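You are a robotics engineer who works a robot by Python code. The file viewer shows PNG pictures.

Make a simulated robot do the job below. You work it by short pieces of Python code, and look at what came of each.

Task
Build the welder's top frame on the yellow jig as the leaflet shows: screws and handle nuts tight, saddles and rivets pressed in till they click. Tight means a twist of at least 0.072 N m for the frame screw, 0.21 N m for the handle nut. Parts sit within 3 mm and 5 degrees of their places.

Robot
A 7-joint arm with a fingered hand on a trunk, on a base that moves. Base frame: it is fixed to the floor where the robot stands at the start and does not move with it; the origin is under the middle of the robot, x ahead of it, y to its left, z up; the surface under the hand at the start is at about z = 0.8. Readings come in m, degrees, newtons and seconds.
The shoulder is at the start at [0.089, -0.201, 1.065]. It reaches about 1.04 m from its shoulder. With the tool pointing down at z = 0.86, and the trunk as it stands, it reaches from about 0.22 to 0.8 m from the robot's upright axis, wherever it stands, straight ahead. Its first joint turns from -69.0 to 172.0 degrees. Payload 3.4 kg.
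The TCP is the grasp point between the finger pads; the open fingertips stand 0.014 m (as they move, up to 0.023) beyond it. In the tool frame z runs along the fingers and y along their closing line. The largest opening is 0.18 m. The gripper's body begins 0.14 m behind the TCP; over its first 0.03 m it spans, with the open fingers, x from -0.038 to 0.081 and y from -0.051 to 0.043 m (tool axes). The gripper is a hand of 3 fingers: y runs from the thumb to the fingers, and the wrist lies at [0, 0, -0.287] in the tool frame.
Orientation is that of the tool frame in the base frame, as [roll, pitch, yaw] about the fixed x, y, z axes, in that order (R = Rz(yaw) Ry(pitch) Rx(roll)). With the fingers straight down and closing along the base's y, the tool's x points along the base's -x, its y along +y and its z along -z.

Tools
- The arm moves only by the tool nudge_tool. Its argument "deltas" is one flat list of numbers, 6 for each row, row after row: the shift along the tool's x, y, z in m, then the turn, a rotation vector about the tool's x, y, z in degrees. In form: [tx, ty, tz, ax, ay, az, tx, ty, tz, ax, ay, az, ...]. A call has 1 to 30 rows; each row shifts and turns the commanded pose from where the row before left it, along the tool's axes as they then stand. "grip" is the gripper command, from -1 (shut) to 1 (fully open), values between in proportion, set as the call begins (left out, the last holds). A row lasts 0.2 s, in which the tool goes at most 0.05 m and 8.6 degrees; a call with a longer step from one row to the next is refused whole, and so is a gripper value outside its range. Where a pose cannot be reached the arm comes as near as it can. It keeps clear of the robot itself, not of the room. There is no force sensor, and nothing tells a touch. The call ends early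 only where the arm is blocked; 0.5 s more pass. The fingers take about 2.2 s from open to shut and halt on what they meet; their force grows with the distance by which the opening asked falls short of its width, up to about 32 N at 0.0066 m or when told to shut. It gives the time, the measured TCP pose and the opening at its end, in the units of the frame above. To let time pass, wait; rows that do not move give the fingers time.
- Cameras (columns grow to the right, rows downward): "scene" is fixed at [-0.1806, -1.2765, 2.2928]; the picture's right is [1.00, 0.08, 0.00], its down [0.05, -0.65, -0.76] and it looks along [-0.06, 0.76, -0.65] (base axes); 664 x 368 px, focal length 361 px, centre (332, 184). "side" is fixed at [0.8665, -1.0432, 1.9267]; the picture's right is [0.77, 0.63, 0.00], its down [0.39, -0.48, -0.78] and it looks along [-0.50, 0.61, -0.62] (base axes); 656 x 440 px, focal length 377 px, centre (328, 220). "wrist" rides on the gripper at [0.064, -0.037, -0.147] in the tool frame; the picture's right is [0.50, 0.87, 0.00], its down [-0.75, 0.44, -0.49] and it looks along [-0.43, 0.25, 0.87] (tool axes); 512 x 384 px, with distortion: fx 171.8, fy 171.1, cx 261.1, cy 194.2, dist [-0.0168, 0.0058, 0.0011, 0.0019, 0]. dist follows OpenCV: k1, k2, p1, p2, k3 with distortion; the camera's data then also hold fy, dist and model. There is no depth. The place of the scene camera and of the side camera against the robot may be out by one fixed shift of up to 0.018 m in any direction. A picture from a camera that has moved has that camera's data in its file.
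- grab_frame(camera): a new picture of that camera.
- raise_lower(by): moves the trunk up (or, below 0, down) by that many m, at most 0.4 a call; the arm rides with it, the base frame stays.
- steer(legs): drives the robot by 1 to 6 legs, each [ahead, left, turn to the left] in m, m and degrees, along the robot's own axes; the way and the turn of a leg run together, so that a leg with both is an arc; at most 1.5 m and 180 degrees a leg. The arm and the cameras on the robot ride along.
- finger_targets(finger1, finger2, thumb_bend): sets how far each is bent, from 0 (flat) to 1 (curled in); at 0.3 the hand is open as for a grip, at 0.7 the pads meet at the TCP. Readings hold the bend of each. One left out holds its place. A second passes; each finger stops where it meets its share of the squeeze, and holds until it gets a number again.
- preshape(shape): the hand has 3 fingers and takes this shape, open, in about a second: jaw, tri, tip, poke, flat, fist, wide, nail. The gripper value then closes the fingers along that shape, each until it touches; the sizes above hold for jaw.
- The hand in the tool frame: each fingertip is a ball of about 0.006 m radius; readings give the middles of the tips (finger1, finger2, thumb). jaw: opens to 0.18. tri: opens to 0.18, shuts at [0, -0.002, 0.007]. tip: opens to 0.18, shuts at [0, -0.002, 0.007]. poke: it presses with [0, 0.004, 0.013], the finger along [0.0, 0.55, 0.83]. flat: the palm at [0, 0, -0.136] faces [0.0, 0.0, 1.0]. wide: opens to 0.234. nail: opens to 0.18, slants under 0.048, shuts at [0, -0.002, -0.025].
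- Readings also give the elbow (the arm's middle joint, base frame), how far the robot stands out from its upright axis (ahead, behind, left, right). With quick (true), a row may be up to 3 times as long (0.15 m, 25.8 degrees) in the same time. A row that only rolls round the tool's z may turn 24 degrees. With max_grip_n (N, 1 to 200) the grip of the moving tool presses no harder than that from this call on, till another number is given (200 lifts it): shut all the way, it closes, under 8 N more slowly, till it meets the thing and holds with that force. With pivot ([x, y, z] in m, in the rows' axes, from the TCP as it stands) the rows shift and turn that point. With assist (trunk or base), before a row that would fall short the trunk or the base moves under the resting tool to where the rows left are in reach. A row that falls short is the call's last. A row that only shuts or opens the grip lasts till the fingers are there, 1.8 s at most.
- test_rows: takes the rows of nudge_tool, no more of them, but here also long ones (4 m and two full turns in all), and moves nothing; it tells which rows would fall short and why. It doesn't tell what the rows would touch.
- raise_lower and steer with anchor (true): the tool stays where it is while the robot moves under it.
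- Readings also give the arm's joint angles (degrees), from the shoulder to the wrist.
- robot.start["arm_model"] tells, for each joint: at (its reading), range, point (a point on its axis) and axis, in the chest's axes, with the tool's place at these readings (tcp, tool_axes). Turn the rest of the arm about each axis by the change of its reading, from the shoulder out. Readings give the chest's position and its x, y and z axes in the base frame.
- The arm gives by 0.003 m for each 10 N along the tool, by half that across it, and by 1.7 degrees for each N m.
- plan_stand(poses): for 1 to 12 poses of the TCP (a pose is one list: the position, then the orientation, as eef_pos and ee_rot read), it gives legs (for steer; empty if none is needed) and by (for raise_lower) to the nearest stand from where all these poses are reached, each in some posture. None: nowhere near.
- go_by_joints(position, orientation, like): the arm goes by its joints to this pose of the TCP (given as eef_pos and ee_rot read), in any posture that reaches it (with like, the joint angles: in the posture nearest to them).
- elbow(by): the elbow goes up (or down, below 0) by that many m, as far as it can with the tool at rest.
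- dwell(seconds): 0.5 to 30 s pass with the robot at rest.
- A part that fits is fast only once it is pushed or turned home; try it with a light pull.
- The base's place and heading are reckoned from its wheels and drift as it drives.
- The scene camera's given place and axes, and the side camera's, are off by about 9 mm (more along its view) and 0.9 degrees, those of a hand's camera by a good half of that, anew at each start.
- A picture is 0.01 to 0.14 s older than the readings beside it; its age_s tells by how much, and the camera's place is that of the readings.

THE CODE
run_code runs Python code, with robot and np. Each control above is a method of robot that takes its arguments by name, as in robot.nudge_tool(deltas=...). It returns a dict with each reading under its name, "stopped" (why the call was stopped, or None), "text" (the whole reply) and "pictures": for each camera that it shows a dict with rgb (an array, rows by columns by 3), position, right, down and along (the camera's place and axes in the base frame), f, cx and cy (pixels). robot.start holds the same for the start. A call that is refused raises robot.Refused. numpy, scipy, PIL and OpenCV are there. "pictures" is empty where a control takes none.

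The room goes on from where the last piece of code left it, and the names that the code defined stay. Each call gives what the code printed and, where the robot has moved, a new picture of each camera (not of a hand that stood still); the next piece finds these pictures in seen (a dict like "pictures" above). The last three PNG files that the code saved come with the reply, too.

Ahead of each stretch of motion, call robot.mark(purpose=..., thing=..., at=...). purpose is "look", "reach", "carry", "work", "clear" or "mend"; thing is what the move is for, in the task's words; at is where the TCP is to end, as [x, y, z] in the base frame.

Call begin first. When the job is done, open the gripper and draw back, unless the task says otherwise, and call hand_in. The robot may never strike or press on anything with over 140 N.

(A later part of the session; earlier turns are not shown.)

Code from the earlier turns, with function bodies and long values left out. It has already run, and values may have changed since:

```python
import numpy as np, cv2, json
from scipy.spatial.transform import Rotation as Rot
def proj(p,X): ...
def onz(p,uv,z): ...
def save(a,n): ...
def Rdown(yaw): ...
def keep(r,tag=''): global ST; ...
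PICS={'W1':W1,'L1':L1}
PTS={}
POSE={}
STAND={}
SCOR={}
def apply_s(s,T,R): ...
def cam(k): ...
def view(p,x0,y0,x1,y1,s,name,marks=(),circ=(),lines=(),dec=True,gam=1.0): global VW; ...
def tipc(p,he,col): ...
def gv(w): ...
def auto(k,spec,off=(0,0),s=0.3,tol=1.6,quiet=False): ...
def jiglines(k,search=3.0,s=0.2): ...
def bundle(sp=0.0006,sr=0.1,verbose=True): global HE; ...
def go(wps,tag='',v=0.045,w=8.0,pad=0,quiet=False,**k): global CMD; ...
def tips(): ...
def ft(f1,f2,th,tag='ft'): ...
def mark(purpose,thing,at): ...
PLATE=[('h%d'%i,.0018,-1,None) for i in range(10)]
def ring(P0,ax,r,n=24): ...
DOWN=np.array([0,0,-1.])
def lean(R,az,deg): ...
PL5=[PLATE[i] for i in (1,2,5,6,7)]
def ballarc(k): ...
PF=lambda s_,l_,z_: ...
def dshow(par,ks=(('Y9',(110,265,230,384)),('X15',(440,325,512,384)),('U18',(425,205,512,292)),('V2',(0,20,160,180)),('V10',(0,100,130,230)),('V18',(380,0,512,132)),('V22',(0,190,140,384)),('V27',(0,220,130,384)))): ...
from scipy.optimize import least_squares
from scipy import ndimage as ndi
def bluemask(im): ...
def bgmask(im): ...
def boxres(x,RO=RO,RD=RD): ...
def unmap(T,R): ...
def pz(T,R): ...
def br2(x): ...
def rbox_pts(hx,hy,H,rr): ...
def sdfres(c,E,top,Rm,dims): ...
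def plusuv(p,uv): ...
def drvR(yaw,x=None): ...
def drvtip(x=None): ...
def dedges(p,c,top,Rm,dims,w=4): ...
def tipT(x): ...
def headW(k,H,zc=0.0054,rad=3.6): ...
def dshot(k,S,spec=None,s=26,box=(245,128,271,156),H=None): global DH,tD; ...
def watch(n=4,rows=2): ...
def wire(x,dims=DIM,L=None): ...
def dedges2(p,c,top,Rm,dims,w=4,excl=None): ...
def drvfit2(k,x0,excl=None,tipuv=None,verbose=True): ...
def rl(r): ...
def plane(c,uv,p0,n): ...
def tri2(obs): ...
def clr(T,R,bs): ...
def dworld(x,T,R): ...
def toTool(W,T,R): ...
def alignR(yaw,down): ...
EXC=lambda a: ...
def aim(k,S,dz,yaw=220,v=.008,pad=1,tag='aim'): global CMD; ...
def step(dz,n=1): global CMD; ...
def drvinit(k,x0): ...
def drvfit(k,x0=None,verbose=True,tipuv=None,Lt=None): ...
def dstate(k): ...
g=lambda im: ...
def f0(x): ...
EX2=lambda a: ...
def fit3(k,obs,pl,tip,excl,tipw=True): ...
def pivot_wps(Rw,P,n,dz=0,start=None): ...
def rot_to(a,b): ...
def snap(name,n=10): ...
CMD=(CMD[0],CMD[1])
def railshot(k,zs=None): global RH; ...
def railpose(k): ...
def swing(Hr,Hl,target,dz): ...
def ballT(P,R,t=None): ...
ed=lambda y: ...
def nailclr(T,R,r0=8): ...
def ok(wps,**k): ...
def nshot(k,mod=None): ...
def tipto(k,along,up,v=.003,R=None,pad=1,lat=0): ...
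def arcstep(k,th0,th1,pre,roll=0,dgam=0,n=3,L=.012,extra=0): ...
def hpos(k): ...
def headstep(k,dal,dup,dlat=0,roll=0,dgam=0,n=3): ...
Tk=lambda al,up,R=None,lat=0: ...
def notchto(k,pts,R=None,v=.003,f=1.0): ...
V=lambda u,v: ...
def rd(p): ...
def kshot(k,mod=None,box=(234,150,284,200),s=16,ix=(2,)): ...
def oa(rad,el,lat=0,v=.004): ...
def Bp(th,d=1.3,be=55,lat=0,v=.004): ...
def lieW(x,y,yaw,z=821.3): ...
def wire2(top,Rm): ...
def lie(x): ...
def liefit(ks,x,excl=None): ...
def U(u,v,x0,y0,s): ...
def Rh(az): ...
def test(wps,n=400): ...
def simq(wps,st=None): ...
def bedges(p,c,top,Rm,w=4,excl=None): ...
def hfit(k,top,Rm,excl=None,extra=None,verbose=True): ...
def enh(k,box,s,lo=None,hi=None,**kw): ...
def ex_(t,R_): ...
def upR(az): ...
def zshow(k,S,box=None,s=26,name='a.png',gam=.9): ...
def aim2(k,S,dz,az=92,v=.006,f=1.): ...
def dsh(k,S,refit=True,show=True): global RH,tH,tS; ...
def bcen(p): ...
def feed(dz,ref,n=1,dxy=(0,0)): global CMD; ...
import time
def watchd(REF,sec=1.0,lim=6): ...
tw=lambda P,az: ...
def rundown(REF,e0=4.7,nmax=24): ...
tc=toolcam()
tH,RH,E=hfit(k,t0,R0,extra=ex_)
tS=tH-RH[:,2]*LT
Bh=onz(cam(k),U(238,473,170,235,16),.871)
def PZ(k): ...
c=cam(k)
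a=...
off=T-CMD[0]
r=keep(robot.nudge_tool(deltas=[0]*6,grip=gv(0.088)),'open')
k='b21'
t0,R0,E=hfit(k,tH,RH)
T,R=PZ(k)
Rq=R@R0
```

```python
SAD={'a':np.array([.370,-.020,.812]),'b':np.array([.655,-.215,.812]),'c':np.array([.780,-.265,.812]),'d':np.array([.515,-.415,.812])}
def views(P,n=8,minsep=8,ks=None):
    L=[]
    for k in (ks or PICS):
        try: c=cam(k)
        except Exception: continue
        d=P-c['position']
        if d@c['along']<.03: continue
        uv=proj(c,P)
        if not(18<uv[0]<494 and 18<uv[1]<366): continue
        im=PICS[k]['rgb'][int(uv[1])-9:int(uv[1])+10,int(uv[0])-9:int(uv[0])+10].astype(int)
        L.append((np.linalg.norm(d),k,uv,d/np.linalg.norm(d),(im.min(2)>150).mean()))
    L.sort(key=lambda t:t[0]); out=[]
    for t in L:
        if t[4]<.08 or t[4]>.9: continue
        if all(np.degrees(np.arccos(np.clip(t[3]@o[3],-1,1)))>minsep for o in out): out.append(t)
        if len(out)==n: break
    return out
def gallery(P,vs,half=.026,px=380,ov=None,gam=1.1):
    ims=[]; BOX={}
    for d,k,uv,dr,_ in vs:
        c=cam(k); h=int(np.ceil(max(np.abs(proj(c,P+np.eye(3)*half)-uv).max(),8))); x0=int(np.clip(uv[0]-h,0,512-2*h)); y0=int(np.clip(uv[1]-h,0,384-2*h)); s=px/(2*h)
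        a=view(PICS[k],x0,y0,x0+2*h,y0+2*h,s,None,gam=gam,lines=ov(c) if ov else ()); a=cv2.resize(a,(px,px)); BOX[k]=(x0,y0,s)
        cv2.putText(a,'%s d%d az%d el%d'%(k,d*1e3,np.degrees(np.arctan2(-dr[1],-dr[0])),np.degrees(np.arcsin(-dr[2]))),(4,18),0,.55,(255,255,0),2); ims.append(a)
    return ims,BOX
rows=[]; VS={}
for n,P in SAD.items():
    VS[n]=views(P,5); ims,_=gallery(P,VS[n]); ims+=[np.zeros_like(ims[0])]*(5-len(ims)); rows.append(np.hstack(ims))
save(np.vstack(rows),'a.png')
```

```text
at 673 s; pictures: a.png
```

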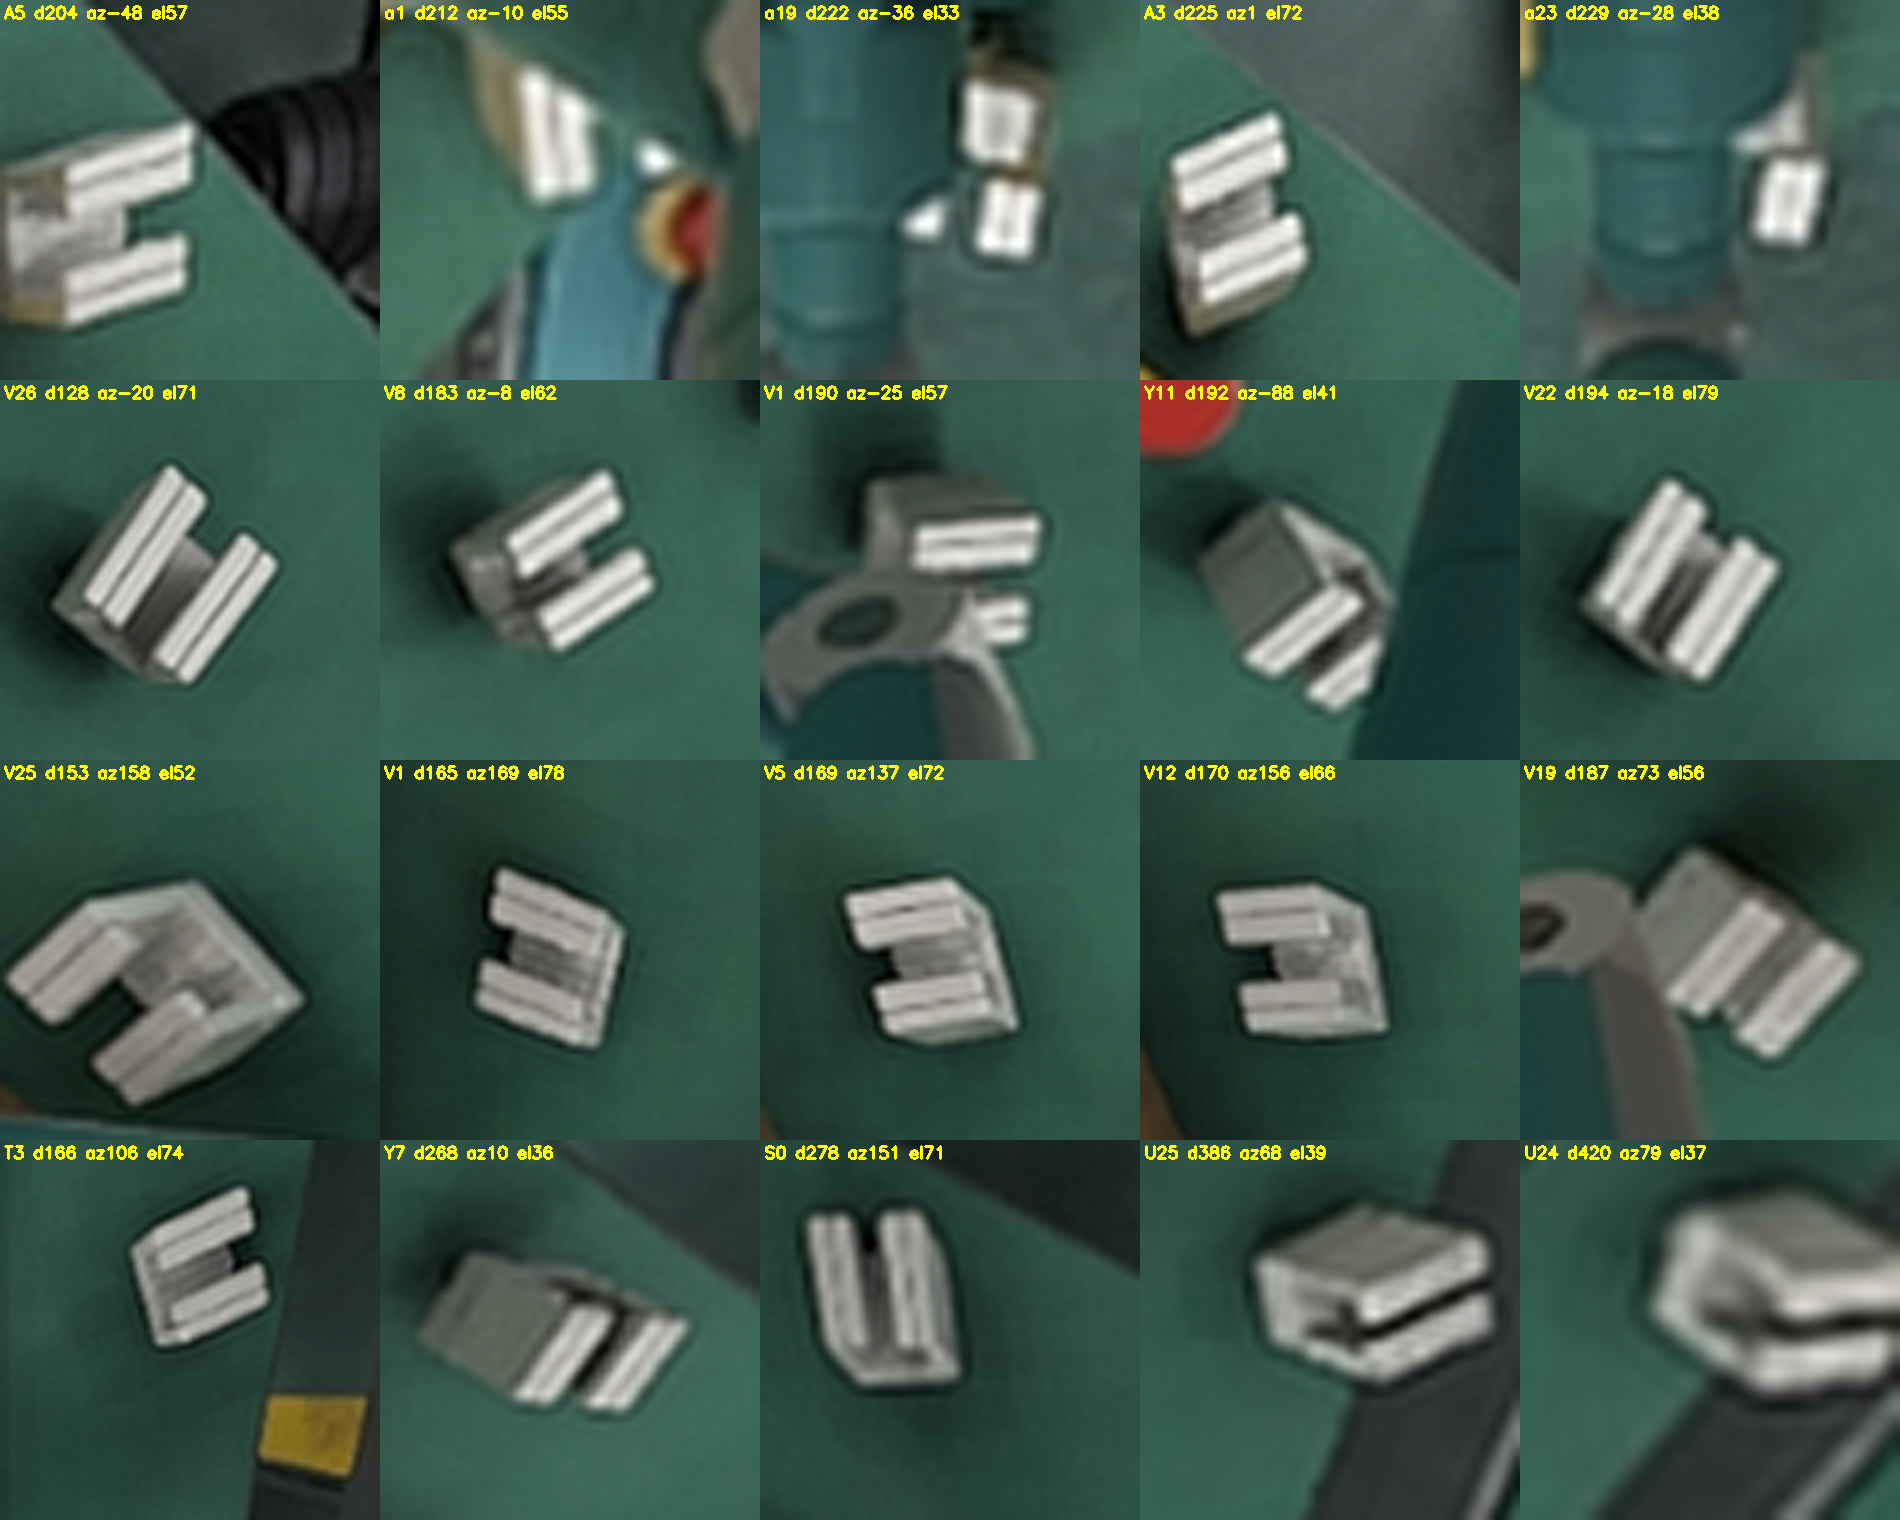

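```python
def boxP(x):  # x,y,yaw(channel),ztop,L(channel),W,H
    a=np.radians(x[2]); u=np.array([np.cos(a),np.sin(a),0]); v=np.array([-u[1],u[0],0]); C=np.array([x[0],x[1],x[3]])
    return np.array([C+u*i*x[4]/2+v*j*x[5]/2-[0,0,k_*x[6]] for k_ in (0,1) for i,j in ((1,1),(-1,1),(-1,-1),(1,-1))])*1e-3
def boxL(c,P,col=(255,0,0)):
    uv=proj(c,P); return [(uv[[0,1,2,3,0]],col),(uv[[4,5,6,7,4]],(255,128,0))]+[(uv[[i,i+4]],(255,128,0)) for i in range(4)]
def hullpts(p,uv0,r=30):
    im=p['f32'] if 'f32' in p else p['rgb'].astype(float); x0,y0=int(max(uv0[0]-r,0)),int(max(uv0[1]-r,0)); a=cv2.resize(im[y0:y0+2*r,x0:x0+2*r].astype(np.float32),None,fx=4,fy=4,interpolation=cv2.INTER_CUBIC)
    t=a[...,0]-.62*a[...,1]; m=t>8
    lab,n=ndi.label(m); i=lab[int((uv0[1]-y0)*4),int((uv0[0]-x0)*4)]
    if i==0: i=np.argmax(np.bincount(lab.ravel())[1:])+1
    m=lab==i; loc=ndi.maximum_filter(t*m,13); m=m&(t>(loc-4)*.5)
    cnt=max(cv2.findContours(m.astype(np.uint8),cv2.RETR_EXTERNAL,cv2.CHAIN_APPROX_NONE)[0],key=len)[:,0].astype(np.float32); h=cv2.convexHull(cnt)
    K=np.array([q for q in cnt[::3] if cv2.pointPolygonTest(h,(float(q[0]),float(q[1])),True)<2.2]); return (K+.5)/4-.5+[x0,y0]
def hullres(uv,E):
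    h=cv2.convexHull(uv.astype(np.float32),returnPoints=False)[:,0]; Q=uv[h]; t=np.roll(Q,-1,0)-Q; n=np.c_[t[:,1],-t[:,0]]; n/=np.linalg.norm(n,axis=1,keepdims=True); n*=np.sign(((Q+t/2-Q.mean(0))*n).sum(1))[:,None]
    return ((E[:,None]-Q[None])*n[None]).sum(2).max(1)
KS={'a':['A5','A3'],'b':['V26','V8','V22','b0','b1','b2'],'c':['V25','V1','V5','V12','b1','b2','b19','b21'],'d':['T3','Y7','S0']}
SX={}
for n in 'cbda':
    E={k:hullpts(PICS[k],proj(cam(k),SAD[n]+[0,0,.004]),24) for k in KS[n]}; C={k:cam(k) for k in KS[n]}
    free=n in 'c'
    def fr(x): 
        xx=x if free else np.r_[x[:3],SX['c'][3:]]
        return np.concatenate([hullres(proj(C[k],boxP(xx)),E[k]) for k in E])
    best=min((least_squares(fr,np.r_[SAD[n][:2]*1e3,y,826,16,19,16][:7 if free else 3],loss='soft_l1',f_scale=.5) for y in (0,45,90,135)),key=lambda f:f.cost)
    SX[n]=best.x if free else np.r_[best.x,SX['c'][3:]]; print(n,np.round(SX[n],1),np.round(np.percentile(np.abs(best.fun),[50,90]),2))
rows=[]
for n in 'abcd':
    P=np.r_[SX[n][:2]*1e-3,.815]; vs=[(np.linalg.norm(P-cam(k)['position']),k,proj(cam(k),P),(P-cam(k)['position'])/np.linalg.norm(P-cam(k)['position']),0) for k in (KS[n] if len(KS[n])<6 else KS[n][:2]+KS[n][-3:])]
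    ims,_=gallery(P,vs,half=.02,ov=lambda c:boxL(c,boxP(SX[n]))+[(proj(c,np.array([np.r_[P[:2],.801],np.r_[P[:2],(SX[n][3]-SX[n][6])*1e-3]])),(0,255,255))]); ims+=[np.zeros_like(ims[0])]*(5-len(ims)); rows.append(np.hstack(ims))
save(np.vstack(rows),'a.png')
```

```text
c [ 782.1 -263.1  175.5  825.4   14.1   15.9   16.6] [0.24 0.67]
b [ 660.8 -217.3   21.7  825.4   14.1   15.9   16.6] [0.26 0.77]
d [ 523.5 -411.6  120.7  825.4   14.1   15.9   16.6] [0.51 1.98]
a [362.9 -21.   33.8 825.4  14.1  15.9  16.6] [ 5.63 15.14]
at 673 s; pictures: a.png
```

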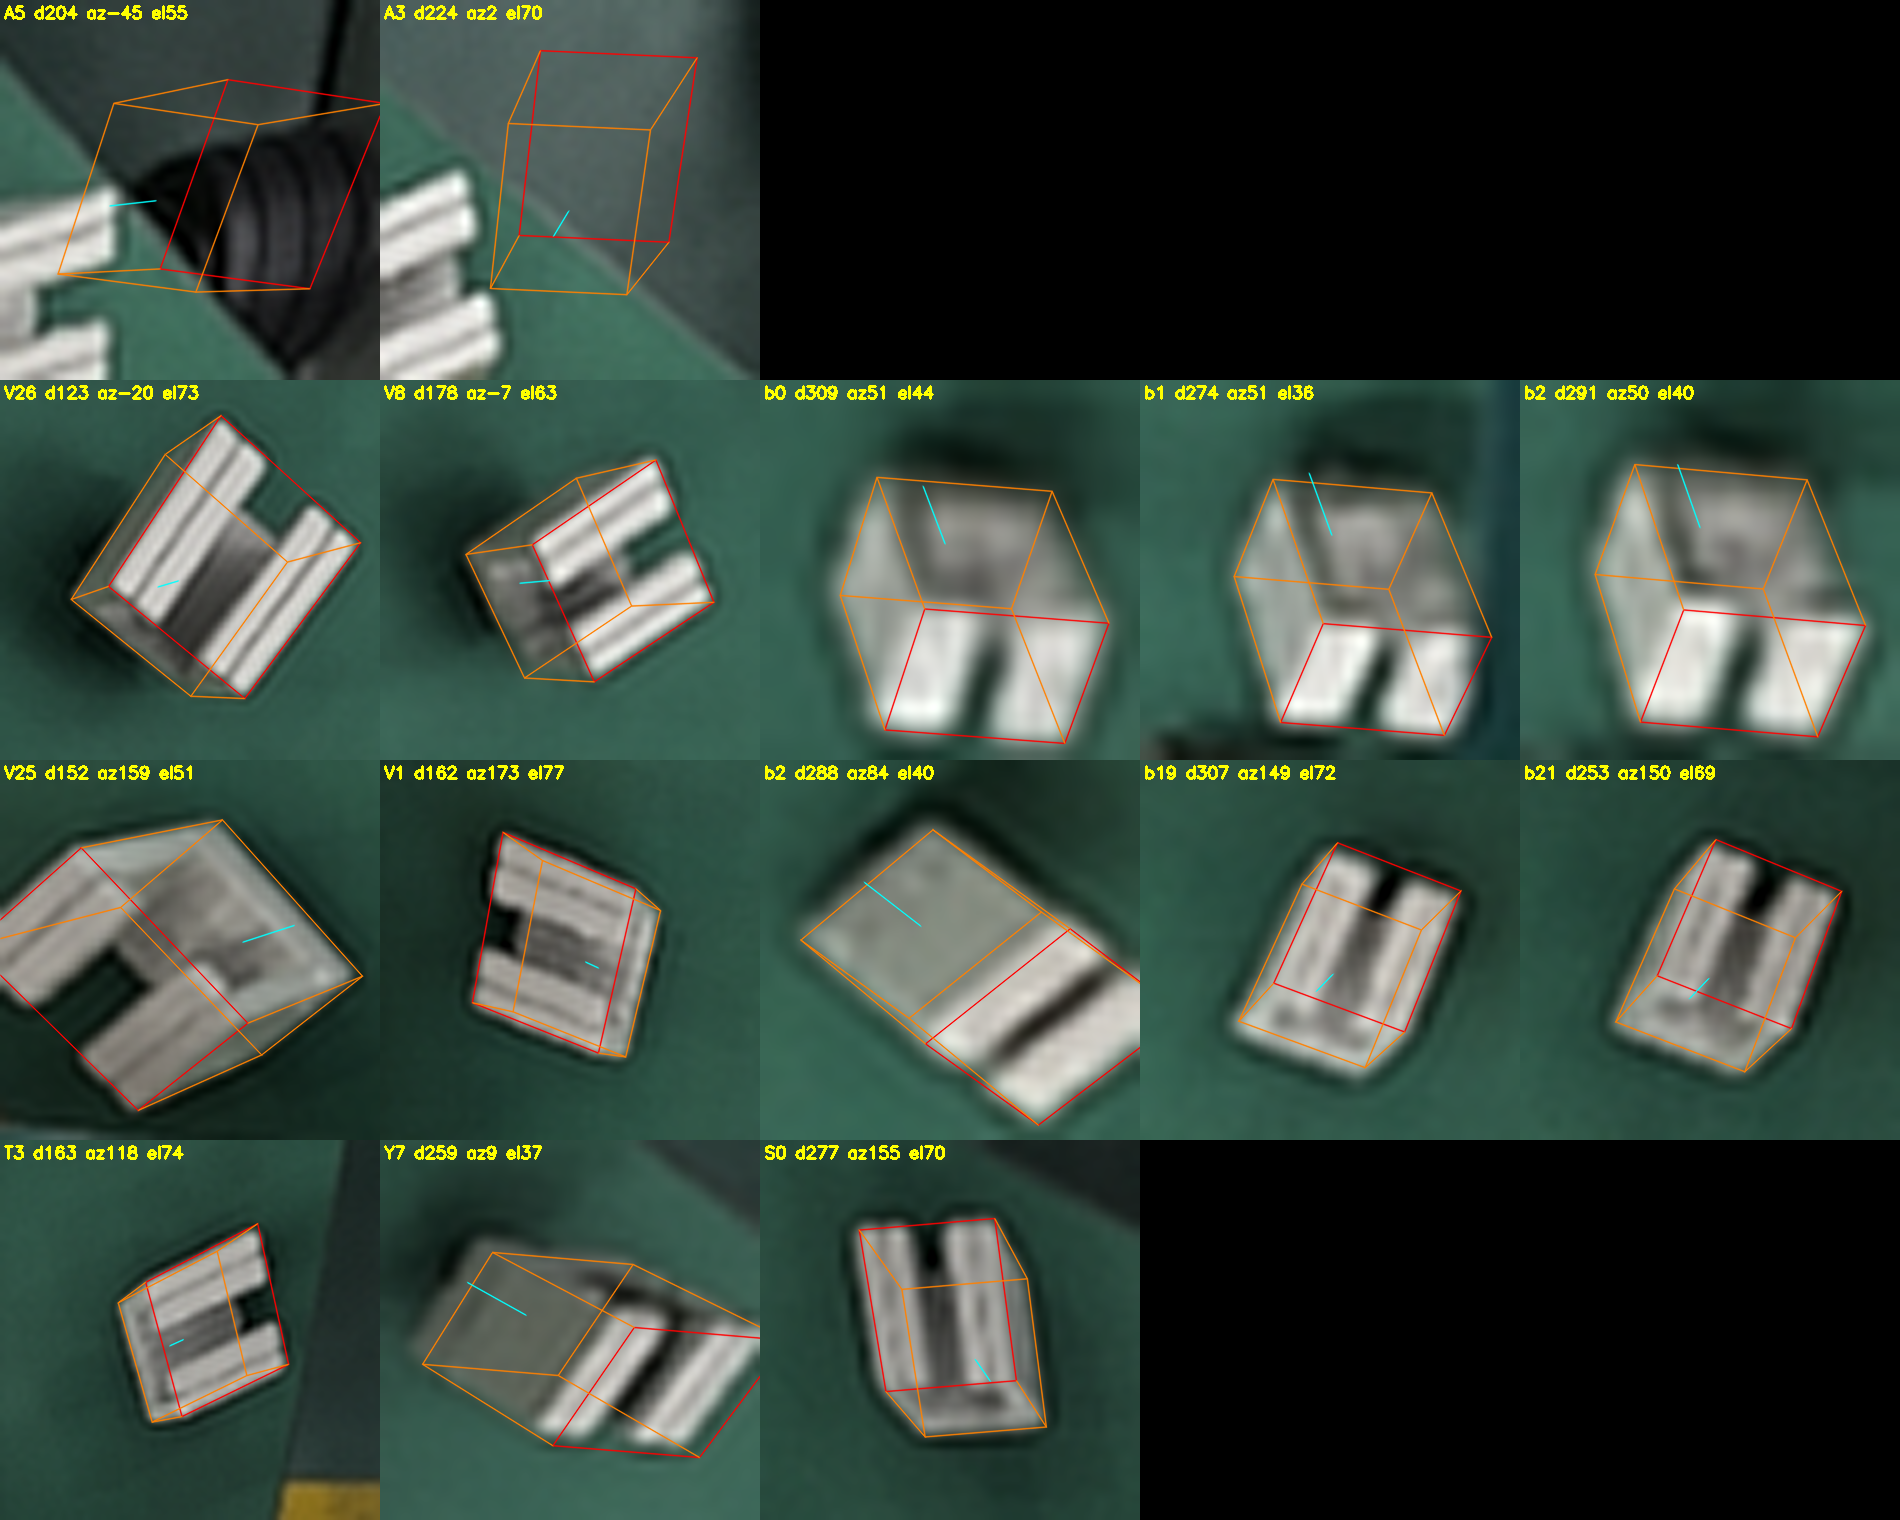

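```python
def lowviews(P,n=5,ks=None):
    L=[]
    for k in (ks or PICS):
        try: c=cam(k)
        except Exception: continue
        d=P-c['position']; uv=proj(c,P)
        if d@c['along']<.03 or not(14<uv[0]<498 and 14<uv[1]<370): continue
        el=np.degrees(np.arcsin(-d[2]/np.linalg.norm(d))); im=PICS[k]['rgb'][int(uv[1])-5:int(uv[1])+6,int(uv[0])-5:int(uv[0])+6].astype(int)
        if el<42 and np.linalg.norm(d)<.42 and (im.min(2)>110).mean()>.15 and ((im[...,1]>im[...,0]*1.5)&(im[...,2]<im[...,1]*.9)).mean()>.03: L.append((np.linalg.norm(d),k,uv,d/np.linalg.norm(d),el))
    L.sort(key=lambda t:t[0]*t[4]); out=[]
    for t in L:
        if all(np.degrees(np.arccos(np.clip(t[3]@o[3],-1,1)))>4 for o in out): out.append(t)
    return out[:n]
SAD['a']=np.array([.378,-.016,.812]); n='a'; KS['a']=['A5','A3']
def hullpts2(p,uv0,r=24):
    im=p['f32']; x0,y0=int(max(uv0[0]-r,0)),int(max(uv0[1]-r,0)); a=cv2.resize(im[y0:y0+2*r,x0:x0+2*r].astype(np.float32),None,fx=4,fy=4,interpolation=cv2.INTER_CUBIC)
    m=(a[...,0]>.85*a[...,1])&(a[...,0]>105)&(a[...,2]>.5*a[...,0]); lab,n=ndi.label(m); i=np.argmax(np.bincount(lab.ravel())[1:])+1; m=lab==i
    cnt=max(cv2.findContours(m.astype(np.uint8),cv2.RETR_EXTERNAL,cv2.CHAIN_APPROX_NONE)[0],key=len)[:,0].astype(np.float32); h=cv2.convexHull(cnt)
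    K=np.array([q for q in cnt[::3] if cv2.pointPolygonTest(h,(float(q[0]),float(q[1])),True)<2.2]); return (K+.5)/4-.5+[x0,y0]
E={k:hullpts2(PICS[k],proj(cam(k),SAD[n]+[0,0,.004])) for k in KS[n]}; C={k:cam(k) for k in KS[n]}
best=min((least_squares(lambda x:np.concatenate([hullres(proj(C[k],boxP(np.r_[x,SX['c'][3:]])),E[k]) for k in E]),np.r_[SAD[n][:2]*1e3,y],loss='soft_l1',f_scale=.5) for y in (90,135,180)),key=lambda f:f.cost)
SX['a']=np.r_[best.x,SX['c'][3:]]; print(np.round(SX['a'],1),np.round(np.percentile(np.abs(best.fun),[50,90]),2))
rows=[]
for n in 'abcd':
    P=np.r_[SX[n][:2]*1e-3,.810]; vs=lowviews(P)
    if n=='a': vs=[(.2,k,proj(cam(k),P),(P-cam(k)['position'])/np.linalg.norm(P-cam(k)['position']),0) for k in KS[n]]+vs[:3]
    ims,_=gallery(P,vs,half=.022,gam=.7,ov=(lambda c:boxL(c,boxP(SX[n]))) if n=='a' else None); ims+=[np.zeros((380,380,3),np.uint8)]*(5-len(ims)); rows.append(np.hstack(ims))
save(np.vstack(rows),'a.png')
```

```text
[ 103.2 -308.   159.5  825.4   14.1   15.9   16.6] [0. 0.]
Traceback (most recent call last):
  File "code429", line 27, in <module>
    ims,_=gallery(P,vs,half=.022,gam=.7,ov=(lambda c:boxL(c,boxP(SX[n]))) if n=='a' else None); ims+=[np.zeros((380,380,3),np.uint8)]*(5-len(ims)); rows.append(np.hstack(ims))
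          ~~~~~~~^^^^^^^^^^^^^^^^^^^^^^^^^^^^^^^^^^^^^^^^^^^^^^^^^^^^^^^^^^^^^^^^^^^^^^^^^^^^^
  File "code427", line 23, in gallery
    a=view(PICS[k],x0,y0,x0+2*h,y0+2*h,s,None,gam=gam,lines=ov(c) if ov else ()); a=cv2.resize(a,(px,px)); BOX[k]=(x0,y0,s)
  File "code20", line 7, in view
    a=cv2.resize(im[y0:y1,x0:x1],None,fx=s,fy=s,interpolation=cv2.INTER_CUBIC)
cv2.error: OpenCV(4.12.0) /io/opencv/modules/imgproc/src/resize.cpp:4214: error: (-215:Assertion failed) !dsize.empty() in function 'resize'
at 673 s; pictures: none, as the robot has not moved
```

```python
_,BX=gallery(np.array([.370,-.020,.812]),VS['a'])
cs={'A5':[(65,168),(195,122),(187,288),(68,323)],'A3':[(1170-1140,160),(1277-1140,113),(1309-1140,258),(1203-1140,303)]}
for k in cs:
    x0,y0,s=BX[k]; Q=np.array([onz(cam(k),U(*uv,x0,y0,s),.8254) for uv in cs[k]]); d=(Q[1]-Q[0])+(Q[2]-Q[3]); print(k,np.round(Q.mean(0)*1e3,1),np.degrees(np.arctan2(d[1],d[0]))%180,np.round(np.linalg.norm(Q-np.roll(Q,1,0),axis=1)*1e3,1))
    SX['a']=np.r_[Q.mean(0)[:2]*1e3,np.degrees(np.arctan2(d[1],d[0]))%180,SX['c'][3:]]
rows=[]
for n in 'abcd':
    P=np.r_[SX[n][:2]*1e-3,.810]; vs=lowviews(P)
    ims,_=gallery(P,vs,half=.022,gam=.7); ims+=[np.zeros((380,380,3),np.uint8)]*(5-len(ims)); rows.append(np.hstack(ims))
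save(np.vstack(rows),'a.png')
```

```text
A5 [382.8 -29.9 825.4] 144.9564564020697 [15.5 14.3 16.1 13.9]
A3 [382.7 -29.5 825.4] 144.4742418083862 [15.5 14.1 15.4 14.5]
at 673 s; pictures: a.png
```

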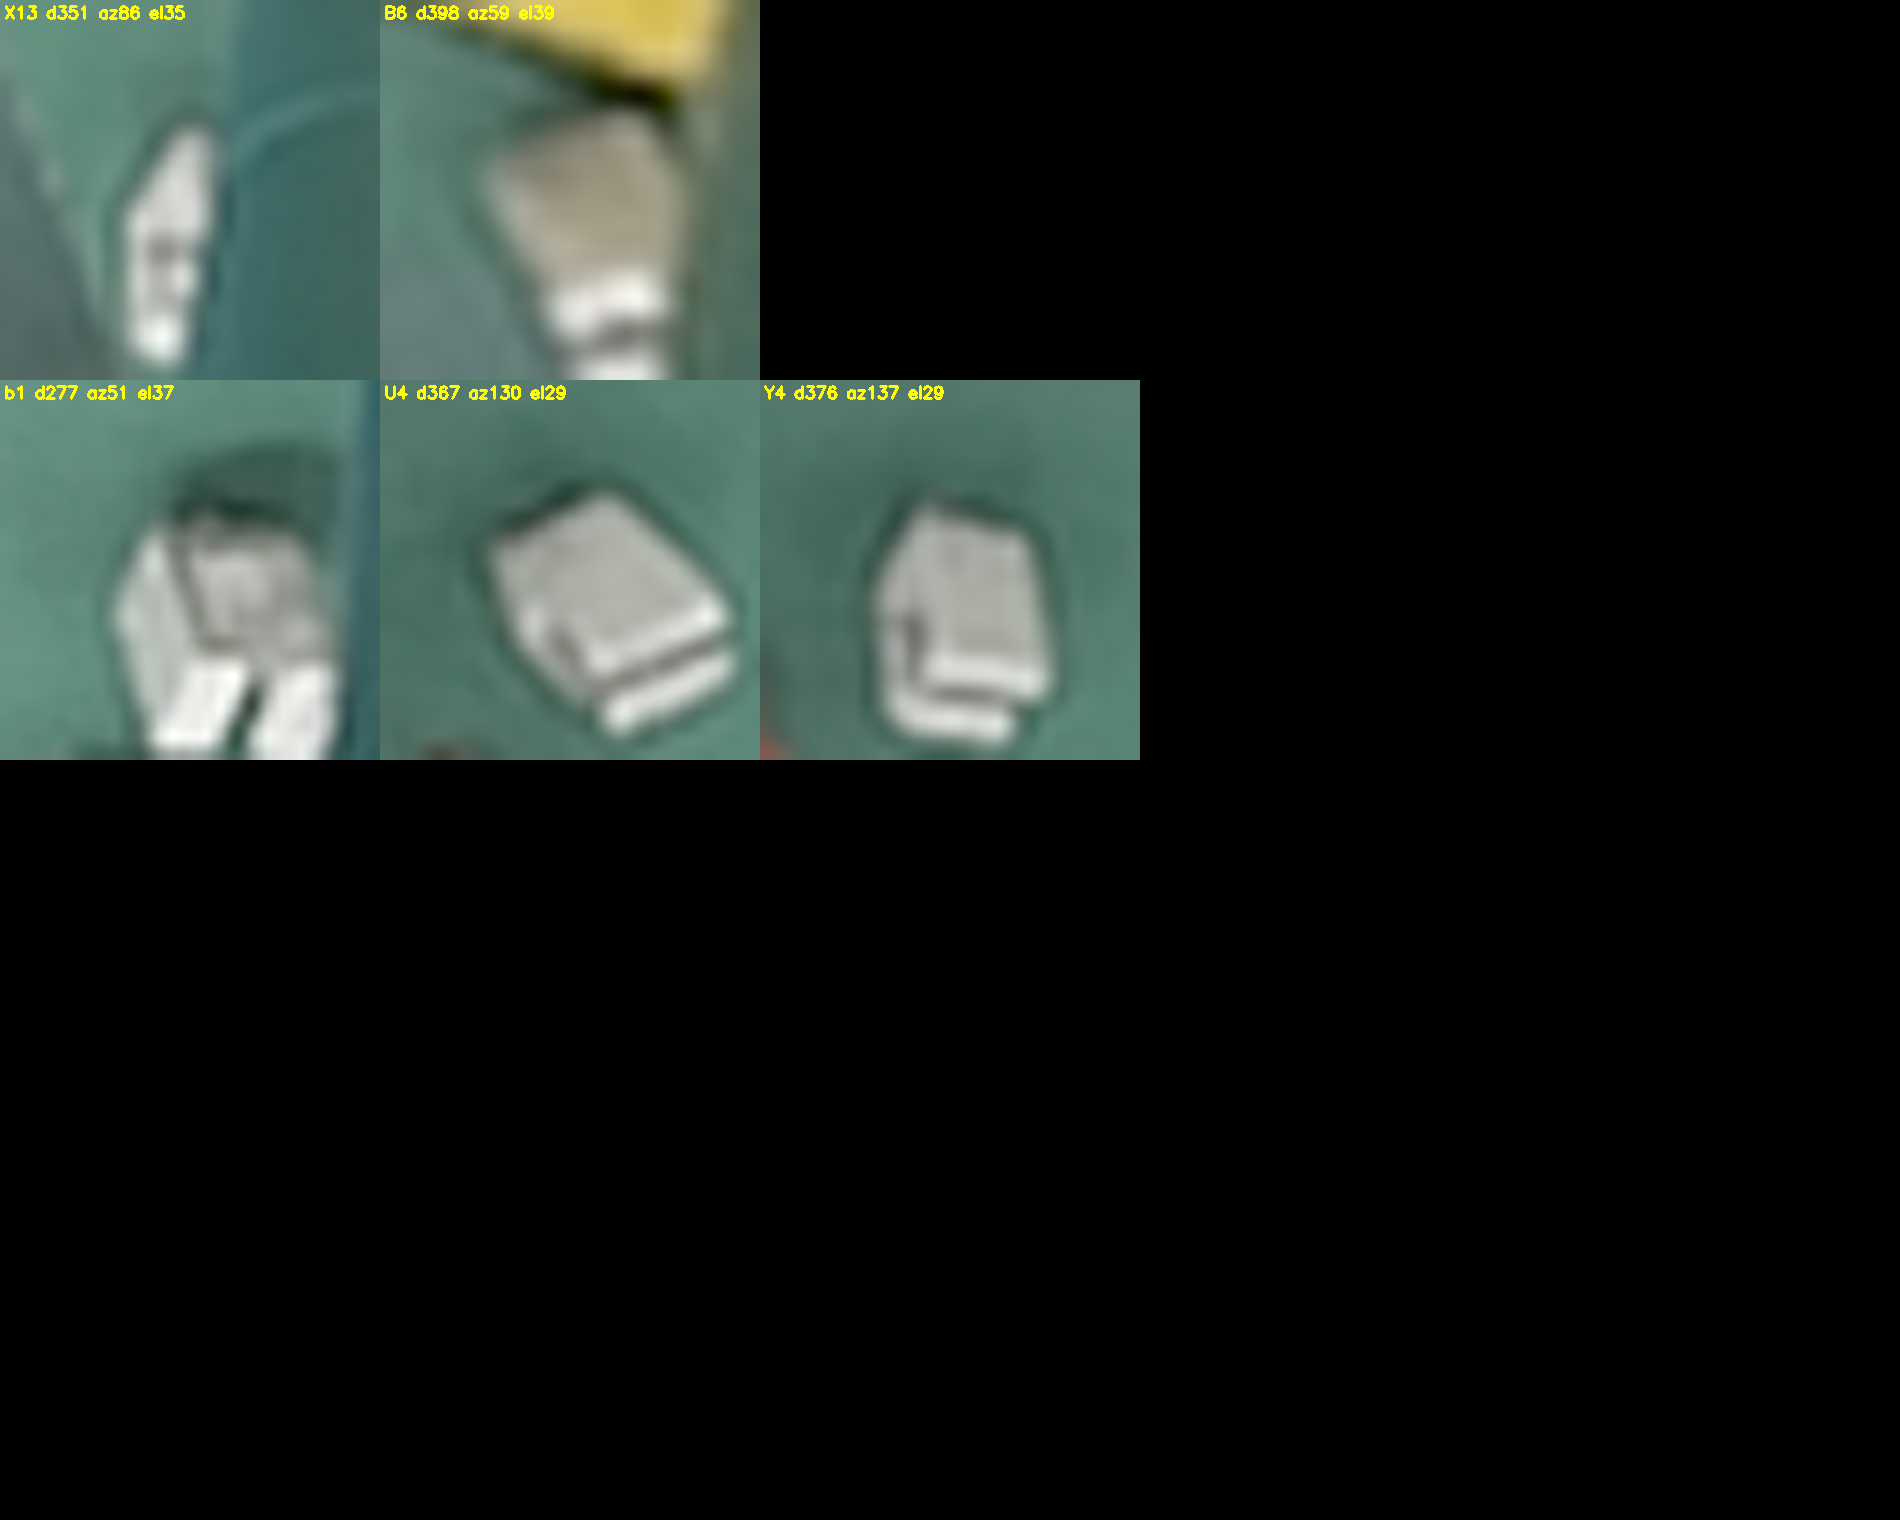

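```python
SB=np.array([[-7,7,5.5,7.9,-16.6,0],[-7,7,-7.9,-5.5,-16.6,0],[-7,7,2.6,5.5,-2.5,0],[-7,7,-5.5,-2.6,-2.5,0],[-7,7,-5.5,5.5,-16.6,-14]])*1e-3
_RC={}
def subrays(c,box,ss):
    key=(box,ss)
    if key not in _RC:
        x0,y0,x1,y1=box; u=x0+(np.arange((x1-x0)*ss)+.5)/ss-.5; v=y0+(np.arange((y1-y0)*ss)+.5)/ss-.5; uu,vv=np.meshgrid(u,v)
        uu=uu+(np.arange(uu.shape[0])[:,None]%ss/ss-.5+.5/ss)/ss; vv=vv+(np.arange(vv.shape[1])[None]%ss/ss-.5+.5/ss)/ss
        K=np.array([[c['f'],0,c['cx']],[0,c['fy'],c['cy']],[0,0,1]]); q=cv2.undistortPoints(np.stack([uu,vv],-1).reshape(-1,1,2),K,np.array(c['dist'],float))[:,0]
        _RC[key]=np.c_[q,np.ones(len(q))]
    return _RC[key]@np.array([c['right'],c['down'],c['along']])
def castS(o,D,P,Rm):
    o=Rm.T@(o-P); d=D@Rm; inv=1/np.where(np.abs(d)<1e-9,1e-9,d); best=np.full(len(d),9.); cls=np.zeros(len(d),int)
    for i,b in enumerate(SB):
        t1=(b[0::2]-o)*inv; t2=(b[1::2]-o)*inv; tn=np.minimum(t1,t2); ax=tn.argmax(1); t=tn.max(1); hit=(t<np.maximum(t1,t2).min(1))&(t<best)
        outer=(o[1]*(b[2]+b[3])>0) and i<2
        cc=np.where(ax==2,1 if i<4 else 2,np.where(ax==0,3,4 if outer else 5)); best[hit]=t[hit]; cls[hit]=cc[hit]
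    return cls
def rfit(p,c,P,Rm,free,cast=castS,ncls=6,half=.016,ctr=-.008,sig=.85,chan=(1,0,0),prior=None,it=8,mask=None,ss=5):
    """free: indices of (dx,dy,dz mm; rx,ry,rz deg), in the part's axes, about a point ctr below its top"""
    C0=P+Rm[:,2]*ctr; uv=proj(c,C0); h=int(half*171/np.linalg.norm(C0-c['position'])*1.15)+2; box=(int(uv[0])-h,int(uv[1])-h,int(uv[0])+h+1,int(uv[1])+h+1)
    D=subrays(c,box,ss); I=p['f32'][box[1]:box[3],box[0]:box[2]]@np.array(chan,float); n=2*h+1
    def mk(x):
        R_=Rm@Rot.from_rotvec(np.radians(x[3:])).as_matrix(); return C0+Rm@x[:3]*1e-3-R_[:,2]*ctr,R_
    def cov(x):
        cl=cast(c['position'],D,*mk(x)).reshape(n*ss,n*ss)
        return np.stack([cv2.GaussianBlur((cl==j).astype(np.float32),(0,0),sig*ss).reshape(n,ss,n,ss).mean((1,3)) for j in range(ncls)],-1)
    x=np.zeros(6); st=np.array([.3,.3,.6,2,2,2]); pw=np.zeros(6) if prior is None else 1/np.array(prior,float)
    for i in range(it):
        A=cov(x); m=ndi.binary_dilation(A[...,0]<.7,iterations=3 if i>2 else 5)
        if mask is not None: m&=mask(box)
        w=np.ones(m.sum())
        for j in range(3):
            co=np.linalg.lstsq(A[m]*w[:,None],I[m]*w,rcond=1e-3)[0]; r=I[m]-A[m]@co; w=1/np.sqrt(1+(r/14)**2)
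        J=[]
        for j in free:
            e=np.zeros(6); e[j]=st[j]; J.append(((cov(x+e)-cov(x-e))[m]@co)/(2*st[j]))
        J=np.c_[np.array(J).T,A[m]]*w[:,None]/25; Pm=np.c_[np.diag(pw[list(free)]),np.zeros((len(free),ncls))]
        dx=np.linalg.lstsq(np.vstack([J,Pm]),np.r_[r*w/25,-x[list(free)]*pw[list(free)]],rcond=1e-6)[0][:len(free)]; x[list(free)]+=np.clip(dx,-4*st[list(free)],4*st[list(free)])
        if np.abs(dx/st[list(free)]).max()<.1: break
    sd=np.sqrt(np.diag(np.linalg.pinv(J.T@J+Pm.T@Pm))[:len(free)])
    return (*mk(x),dict(x=x,rms=np.sqrt(np.mean(r**2)),med=np.median(np.abs(r)),co=co,sd=sd,box=box,I=I,M=cov(x)@co,m=m))
def sadW(x): return np.array([x[0],x[1],x[3]])*1e-3,Rot.from_euler('z',x[2],degrees=True).as_matrix()
def sadL(c,P,Rm,col=(255,0,0)):
    L=[]
    for y0,y1 in ((2.6,7.9),(-7.9,-2.6)): L.append((proj(c,P+np.array([[-7,y0,0],[7,y0,0],[7,y1,0],[-7,y1,0],[-7,y0,0]])*1e-3@Rm.T),col))
    L.append((proj(c,P+np.array([[-7,-7.9,-16.6],[7,-7.9,-16.6],[7,7.9,-16.6],[-7,7.9,-16.6],[-7,-7.9,-16.6]])*1e-3@Rm.T),(255,160,0)))
    L.append((proj(c,P+np.array([[0,0,-16.6],[0,0,-24.4]])*1e-3@Rm.T),(0,255,255))); return L
ims=[]
for n,k in (('b','V26'),('c','V1'),('c','V25'),('d','T3')):
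    for sg_ in (.6,.8,1.0):
        t_=time.time(); P,Rm,o=rfit(PICS[k],cam(k),*sadW(SX[n]),(0,1,2,3,4,5),sig=sg_); print(k,sg_,np.round(o['x'],1),np.round(o['sd'],1),round(o['rms'],1),np.round(o['co']),round(time.time()-t_,1))
    ims.append(cv2.resize(np.vstack([o['I'],o['M']]).clip(0,255).astype(np.uint8),(400,800),interpolation=cv2.INTER_NEAREST))
save(np.hstack(ims),'a.png')
```

```text
V26 0.6 [-0.5  0.7 -1.9  1.7  0.6 -0.4] [0.1 0.1 0.3 0.4 0.5 0.2] 14.1 [ 59. 197.  86.  92. 102. 114.] 9.4
V26 0.8 [-0.5  0.7 -1.9  1.6  0.3 -0.4] [0.1 0.1 0.4 0.5 0.6 0.2] 14.0 [ 56. 200.  84.  88. 101. 111.] 7.7
V26 1.0 [-0.4  0.6 -1.8  1.4  0.1 -0.4] [0.2 0.1 0.4 0.5 0.6 0.2] 14.3 [ 53. 203.  83.  86.  99. 109.] 6.3
V1 0.6 [ 1.  -0.2  3.5 -0.   1.1  0.3] [0.2 0.1 0.6 0.6 0.4 0.3] 11.6 [ 41. 165. 120. 135. 314. 357.] 2.7
V1 0.8 [ 1.2 -0.2  4.   0.2  1.   0.3] [0.2 0.1 0.6 0.5 0.5 0.4] 11.1 [ 38. 166. 118. 134. 327. 487.] 3.6
V1 1.0 [ 1.3 -0.2  4.5  0.2  1.1  0.3] [0.2 0.1 0.6 0.4 0.5 0.4] 11.4 [ 35. 168. 117. 130. 395. 580.] 6.1
V25 0.6 [-0.7  0.4 -0.2 -0.1  1.   1.2] [0.3 0.1 0.4 0.3 0.7 0.3] 12.3 [ 36. 152. 128. 152. 104. 127.] 5.0
V25 0.8 [-0.6  0.3 -0.2 -0.3  0.9  1.5] [0.3 0.1 0.4 0.3 0.7 0.4] 11.7 [ 32. 153. 128. 156. 104. 127.] 4.7
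V25 1.0 [-0.9  0.4 -0.4 -0.5  0.5  1.7] [0.4 0.1 0.5 0.4 0.8 0.4] 11.4 [ 28. 154. 128. 161. 105. 123.] 5.4
T3 0.6 [ 0.9  0.2  1.9 -0.5  0.9 -0.9] [0.2 0.1 0.6 0.7 0.4 0.3] 9.9 [ 41. 172. 116. 133.   0. 158.] 5.8
T3 0.8 [ 1.1  0.3  2.5  0.6  0.9 -1.4] [0.2 0.1 0.5 0.4 0.4 0.3] 8.8 [ 39. 173. 112. 131. 160. 449.] 6.2
T3 1.0 [ 1.3  0.2  2.9  0.4  0.9 -1.3] [0.2 0.1 0.7 0.7 0.5 0.4] 9.3 [ 35. 175. 111. 133. 183. 403.] 6.8
at 673 s; pictures: a.png
```

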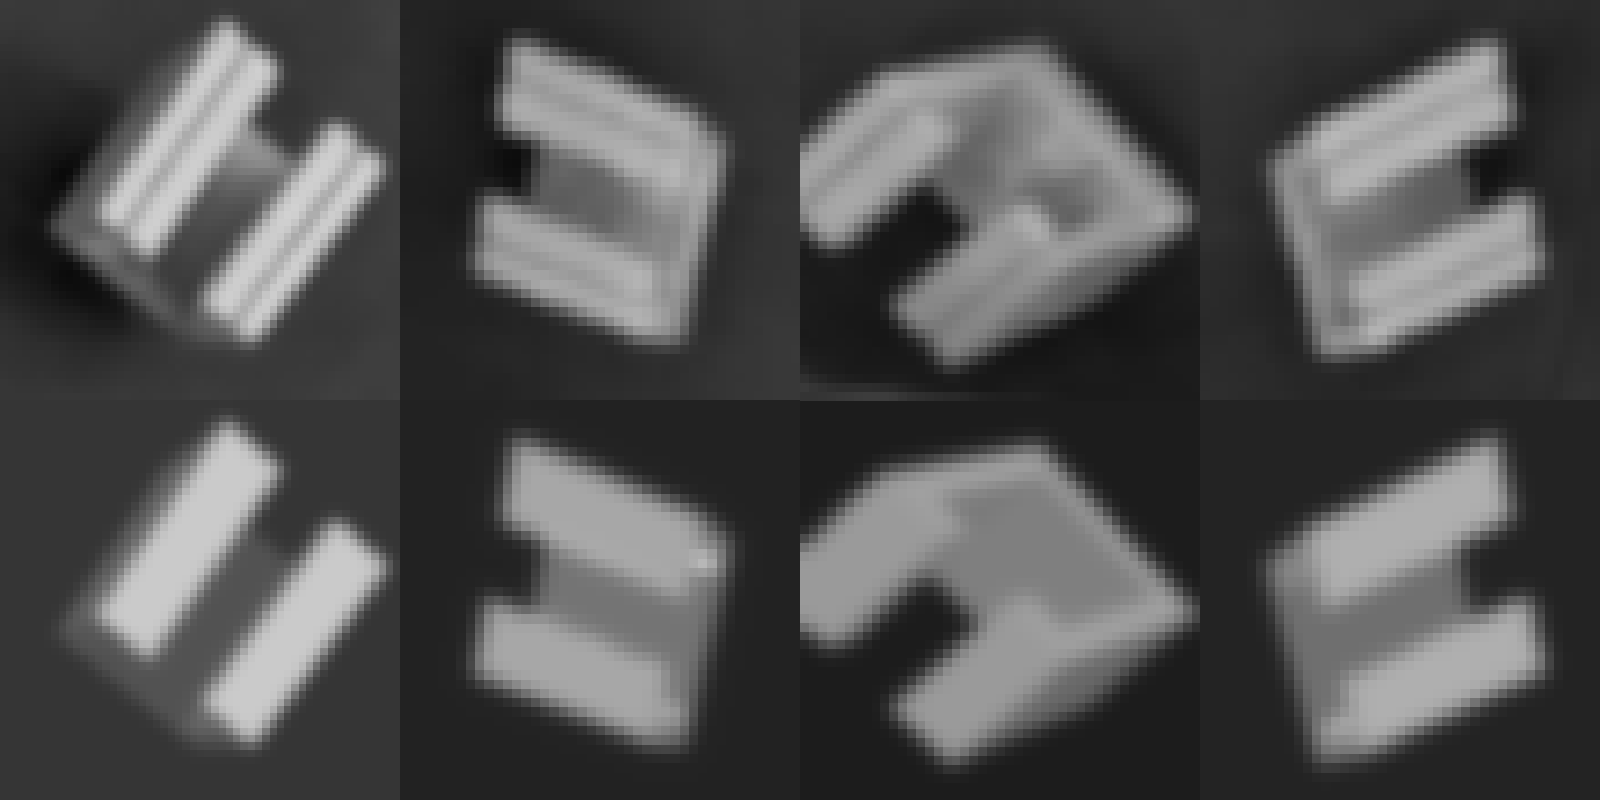

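```python
def sadT(P,yaw,gap=.0008,dep=.0055,R=None):
    R=Rdown(yaw) if R is None else R
    return P-[0,0,dep]-R@np.array([-.0003,.0029-.006-.0079-gap,.007]),R
Pd,Rd_=sadW(SX['d']); Td,Rd=sadT(Pd,300.7); print(Td*1e3)
Rmid=Rot.from_matrix(CMD[1])*Rot.from_rotvec((Rot.from_matrix(CMD[1]).inv()*Rot.from_matrix(Rd)).as_rotvec()*.55)
wp=[(CMD[0]+[-.06,0,.005],CMD[1],.03),(np.array([.64,-.33,.955]),Rmid.as_matrix(),.04),(Td+[0,0,.035],Rd,.035)]
HOLE={'Fr':np.array([.5475,.0295,.8302]),'Fl':np.array([.5355,.1488,.8302]),'Nr':np.array([.4435,.0178,.8302]),'Nl':np.array([.431,.1368,.8302])}
nxt=[(Td,Rd),(Td+[0,0,.1],Rd),(HOLE['Fl']+[0,0,.1],Rdown(276)),(HOLE['Fl']+[0,0,.02],Rdown(276)),(np.array([.66,-.21,.93]),Rdown(202)),(np.array([.66,-.21,.825]),Rdown(202)),(np.array([.78,-.26,.825]),lean(Rdown(175),185,18)),(np.array([.39,-.03,.825]),Rdown(325))]
simq(wp+nxt); r=test(wp+nxt)
```

```text
[ 513.4845479  -417.93225052  826.90281322]
[ 789 -248  974] [   3  109  -61  111  -32  -67 -113] e 0.0000 elbow [ 0.38 -0.41  1.3 ] min z 1.28 wrist [ 0.5  -0.25  1.01]
[ 640 -330  955] [   8  142  -69  133   14  -27 -105] e 0.0000 elbow [ 0.28 -0.35  1.48] min z 1.32 wrist [ 0.47 -0.27  1.18]
[ 513 -418  862] [-16 140 -80 115  30  26 -98] e 0.0000 elbow [ 0.37 -0.28  1.46] min z 1.46 wrist [ 0.51 -0.42  1.15]
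[ 513 -418  827] [-16 135 -78 114  31  22 -99] e 0.0000 elbow [ 0.38 -0.3   1.43] min z 1.43 wrist [ 0.51 -0.42  1.11]
[ 513 -418  927] [-11 147 -83 114  19  33 -89] e 0.0000 elbow [ 0.33 -0.27  1.49] min z 1.45 wrist [ 0.51 -0.42  1.21]
[536 149 930] [-40 147  15  95 -45  52  56] e 0.0000 elbow [ 0.44 -0.13  1.42] min z 1.42 wrist [0.54 0.15 1.22]
[536 149 850] [-49 147  17  94 -50  45  59] e 0.0000 elbow [ 0.46 -0.11  1.37] min z 1.37 wrist [0.54 0.15 1.14]
[ 660 -210  930] [ -8 126 -33  88 -43  55  85] e 0.0000 elbow [ 0.38 -0.34  1.4 ] min z 1.38 wrist [ 0.66 -0.21  1.22]
[ 660 -210  825] [-21 119 -27  86 -47  46  87] e 0.0000 elbow [ 0.42 -0.34  1.34] min z 1.34 wrist [ 0.66 -0.21  1.11]
[ 780 -260  825] [-23 115 -29  76 -42  30 104] e 0.0000 elbow [ 0.42 -0.35  1.32] min z 1.32 wrist [ 0.69 -0.27  1.1 ]
[390 -30 825] [-31 131  -1 130 -85  38  38] e 0.0000 elbow [ 0.44 -0.25  1.39] min z 1.33 wrist [ 0.39 -0.03  1.11]
every row is in reach
fingertips at the last pose, as now bent (base frame): [[0.411, -0.079, 0.819], [0.341, -0.03, 0.818], [0.419, 0.007, 0.819]]
at 673 s; pictures: scene, wrist, side
```

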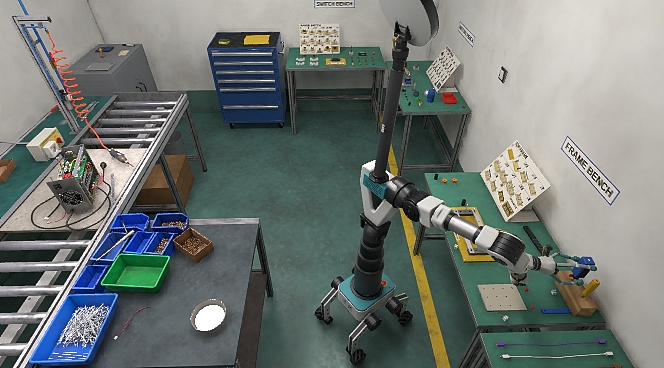

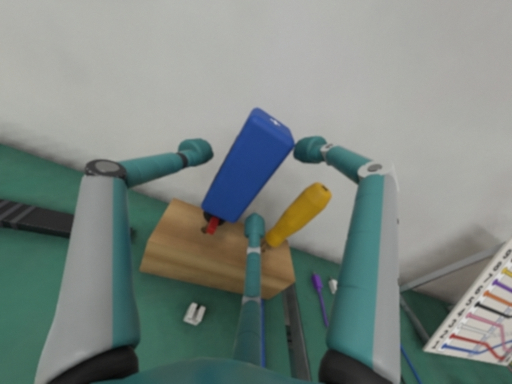

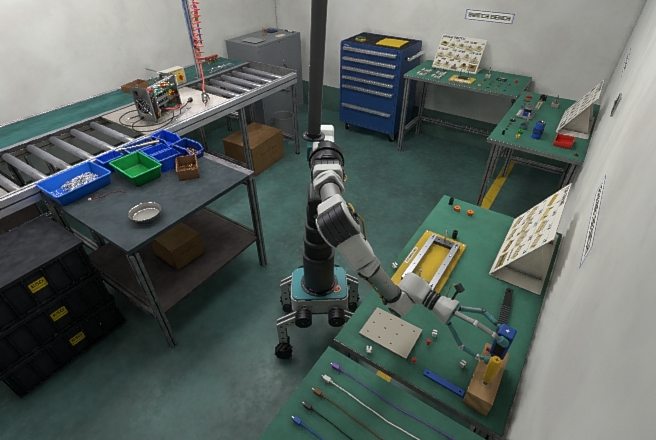

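```python
go(wp[:1],'c0',quiet=True)
mark('reach','saddle',Td)
go(wp[1:],'c0',grip=gv(0.048),max_grip_n=6)
ft(0.70,0.70,0.593); 
def sshot(k,P,Rm,free=(0,1,5),n=16,lm=None,prior=None,show=True,half=30,**kw):
    snap(k,n)
    if lm: auto(k,lm,quiet=True)
    j=jiglines(k) if lm is not False else ''
    if lm or j: bundle(verbose=False)
    c=cam(k); P,Rm,o=rfit(PICS[k],c,P,Rm,free,prior=prior,**kw); T,R=PZ(k); Rt=R.T@Rm
    print(k,'top',np.round(P*1e3,1),'yaw %.1f'%(np.degrees(np.arctan2(Rm[1,0],Rm[0,0]))%180),'x',np.round(o['x'],1),'rms %.1f'%o['rms'],'in tool',np.round(R.T@(P-T)*1e3,1),'pose-cmd',np.round((T-CMD[0])*1e3,1),tips())
    if show:
        u=proj(c,P); box=(int(u[0])-half,int(u[1])-half,int(u[0])+half,int(u[1])+half)
        save(np.hstack([view(PICS[k],*box,390/half,None,lines=sadL(c,P,Rm),circ=tipc(PICS[k],None,(255,0,255))),view(PICS[k],*box,390/half,None)]),'a.png')
    return P,Rm
print(PLATE[:2],PL5[:2])
Pd,Rd_=sshot('c0',Pd,Rd_,lm=False)
```

```text
t 677.1 pos [ 512.  -414.9  862.6] w 0.0479 q [-14 141 -81 116  30  25 -98] err [-1.5  3.1  0.7] [ 0.08 -0.37 -0.38]
t 678.5 None w 0.0275 bend [0.65, 0.65, 0.59] tips [[15.2, 7.3, 8.6], [-15.6, 8.6, 7.7], [-0.8, -30.6, 6.7]] err [-1.6  3.   0.8]
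[('h0', 0.0018, -1, None), ('h1', 0.0018, -1, None)] [('h1', 0.0018, -1, None), ('h2', 0.0018, -1, None)]
c0 top [ 523.8 -412.1  825.4] yaw 119.3 x [-0.5 -0.1  0.   0.   0.  -1.4] rms 8.0 in tool [  3.2 -12.   38.2] pose-cmd [-1.8  2.5  1.7] [[15.2, 7.3, 8.6], [-15.6, 8.6, 7.7], [-0.8, -30.6, 6.7]]
at 679 s; pictures: scene, wrist, side, a.png
```

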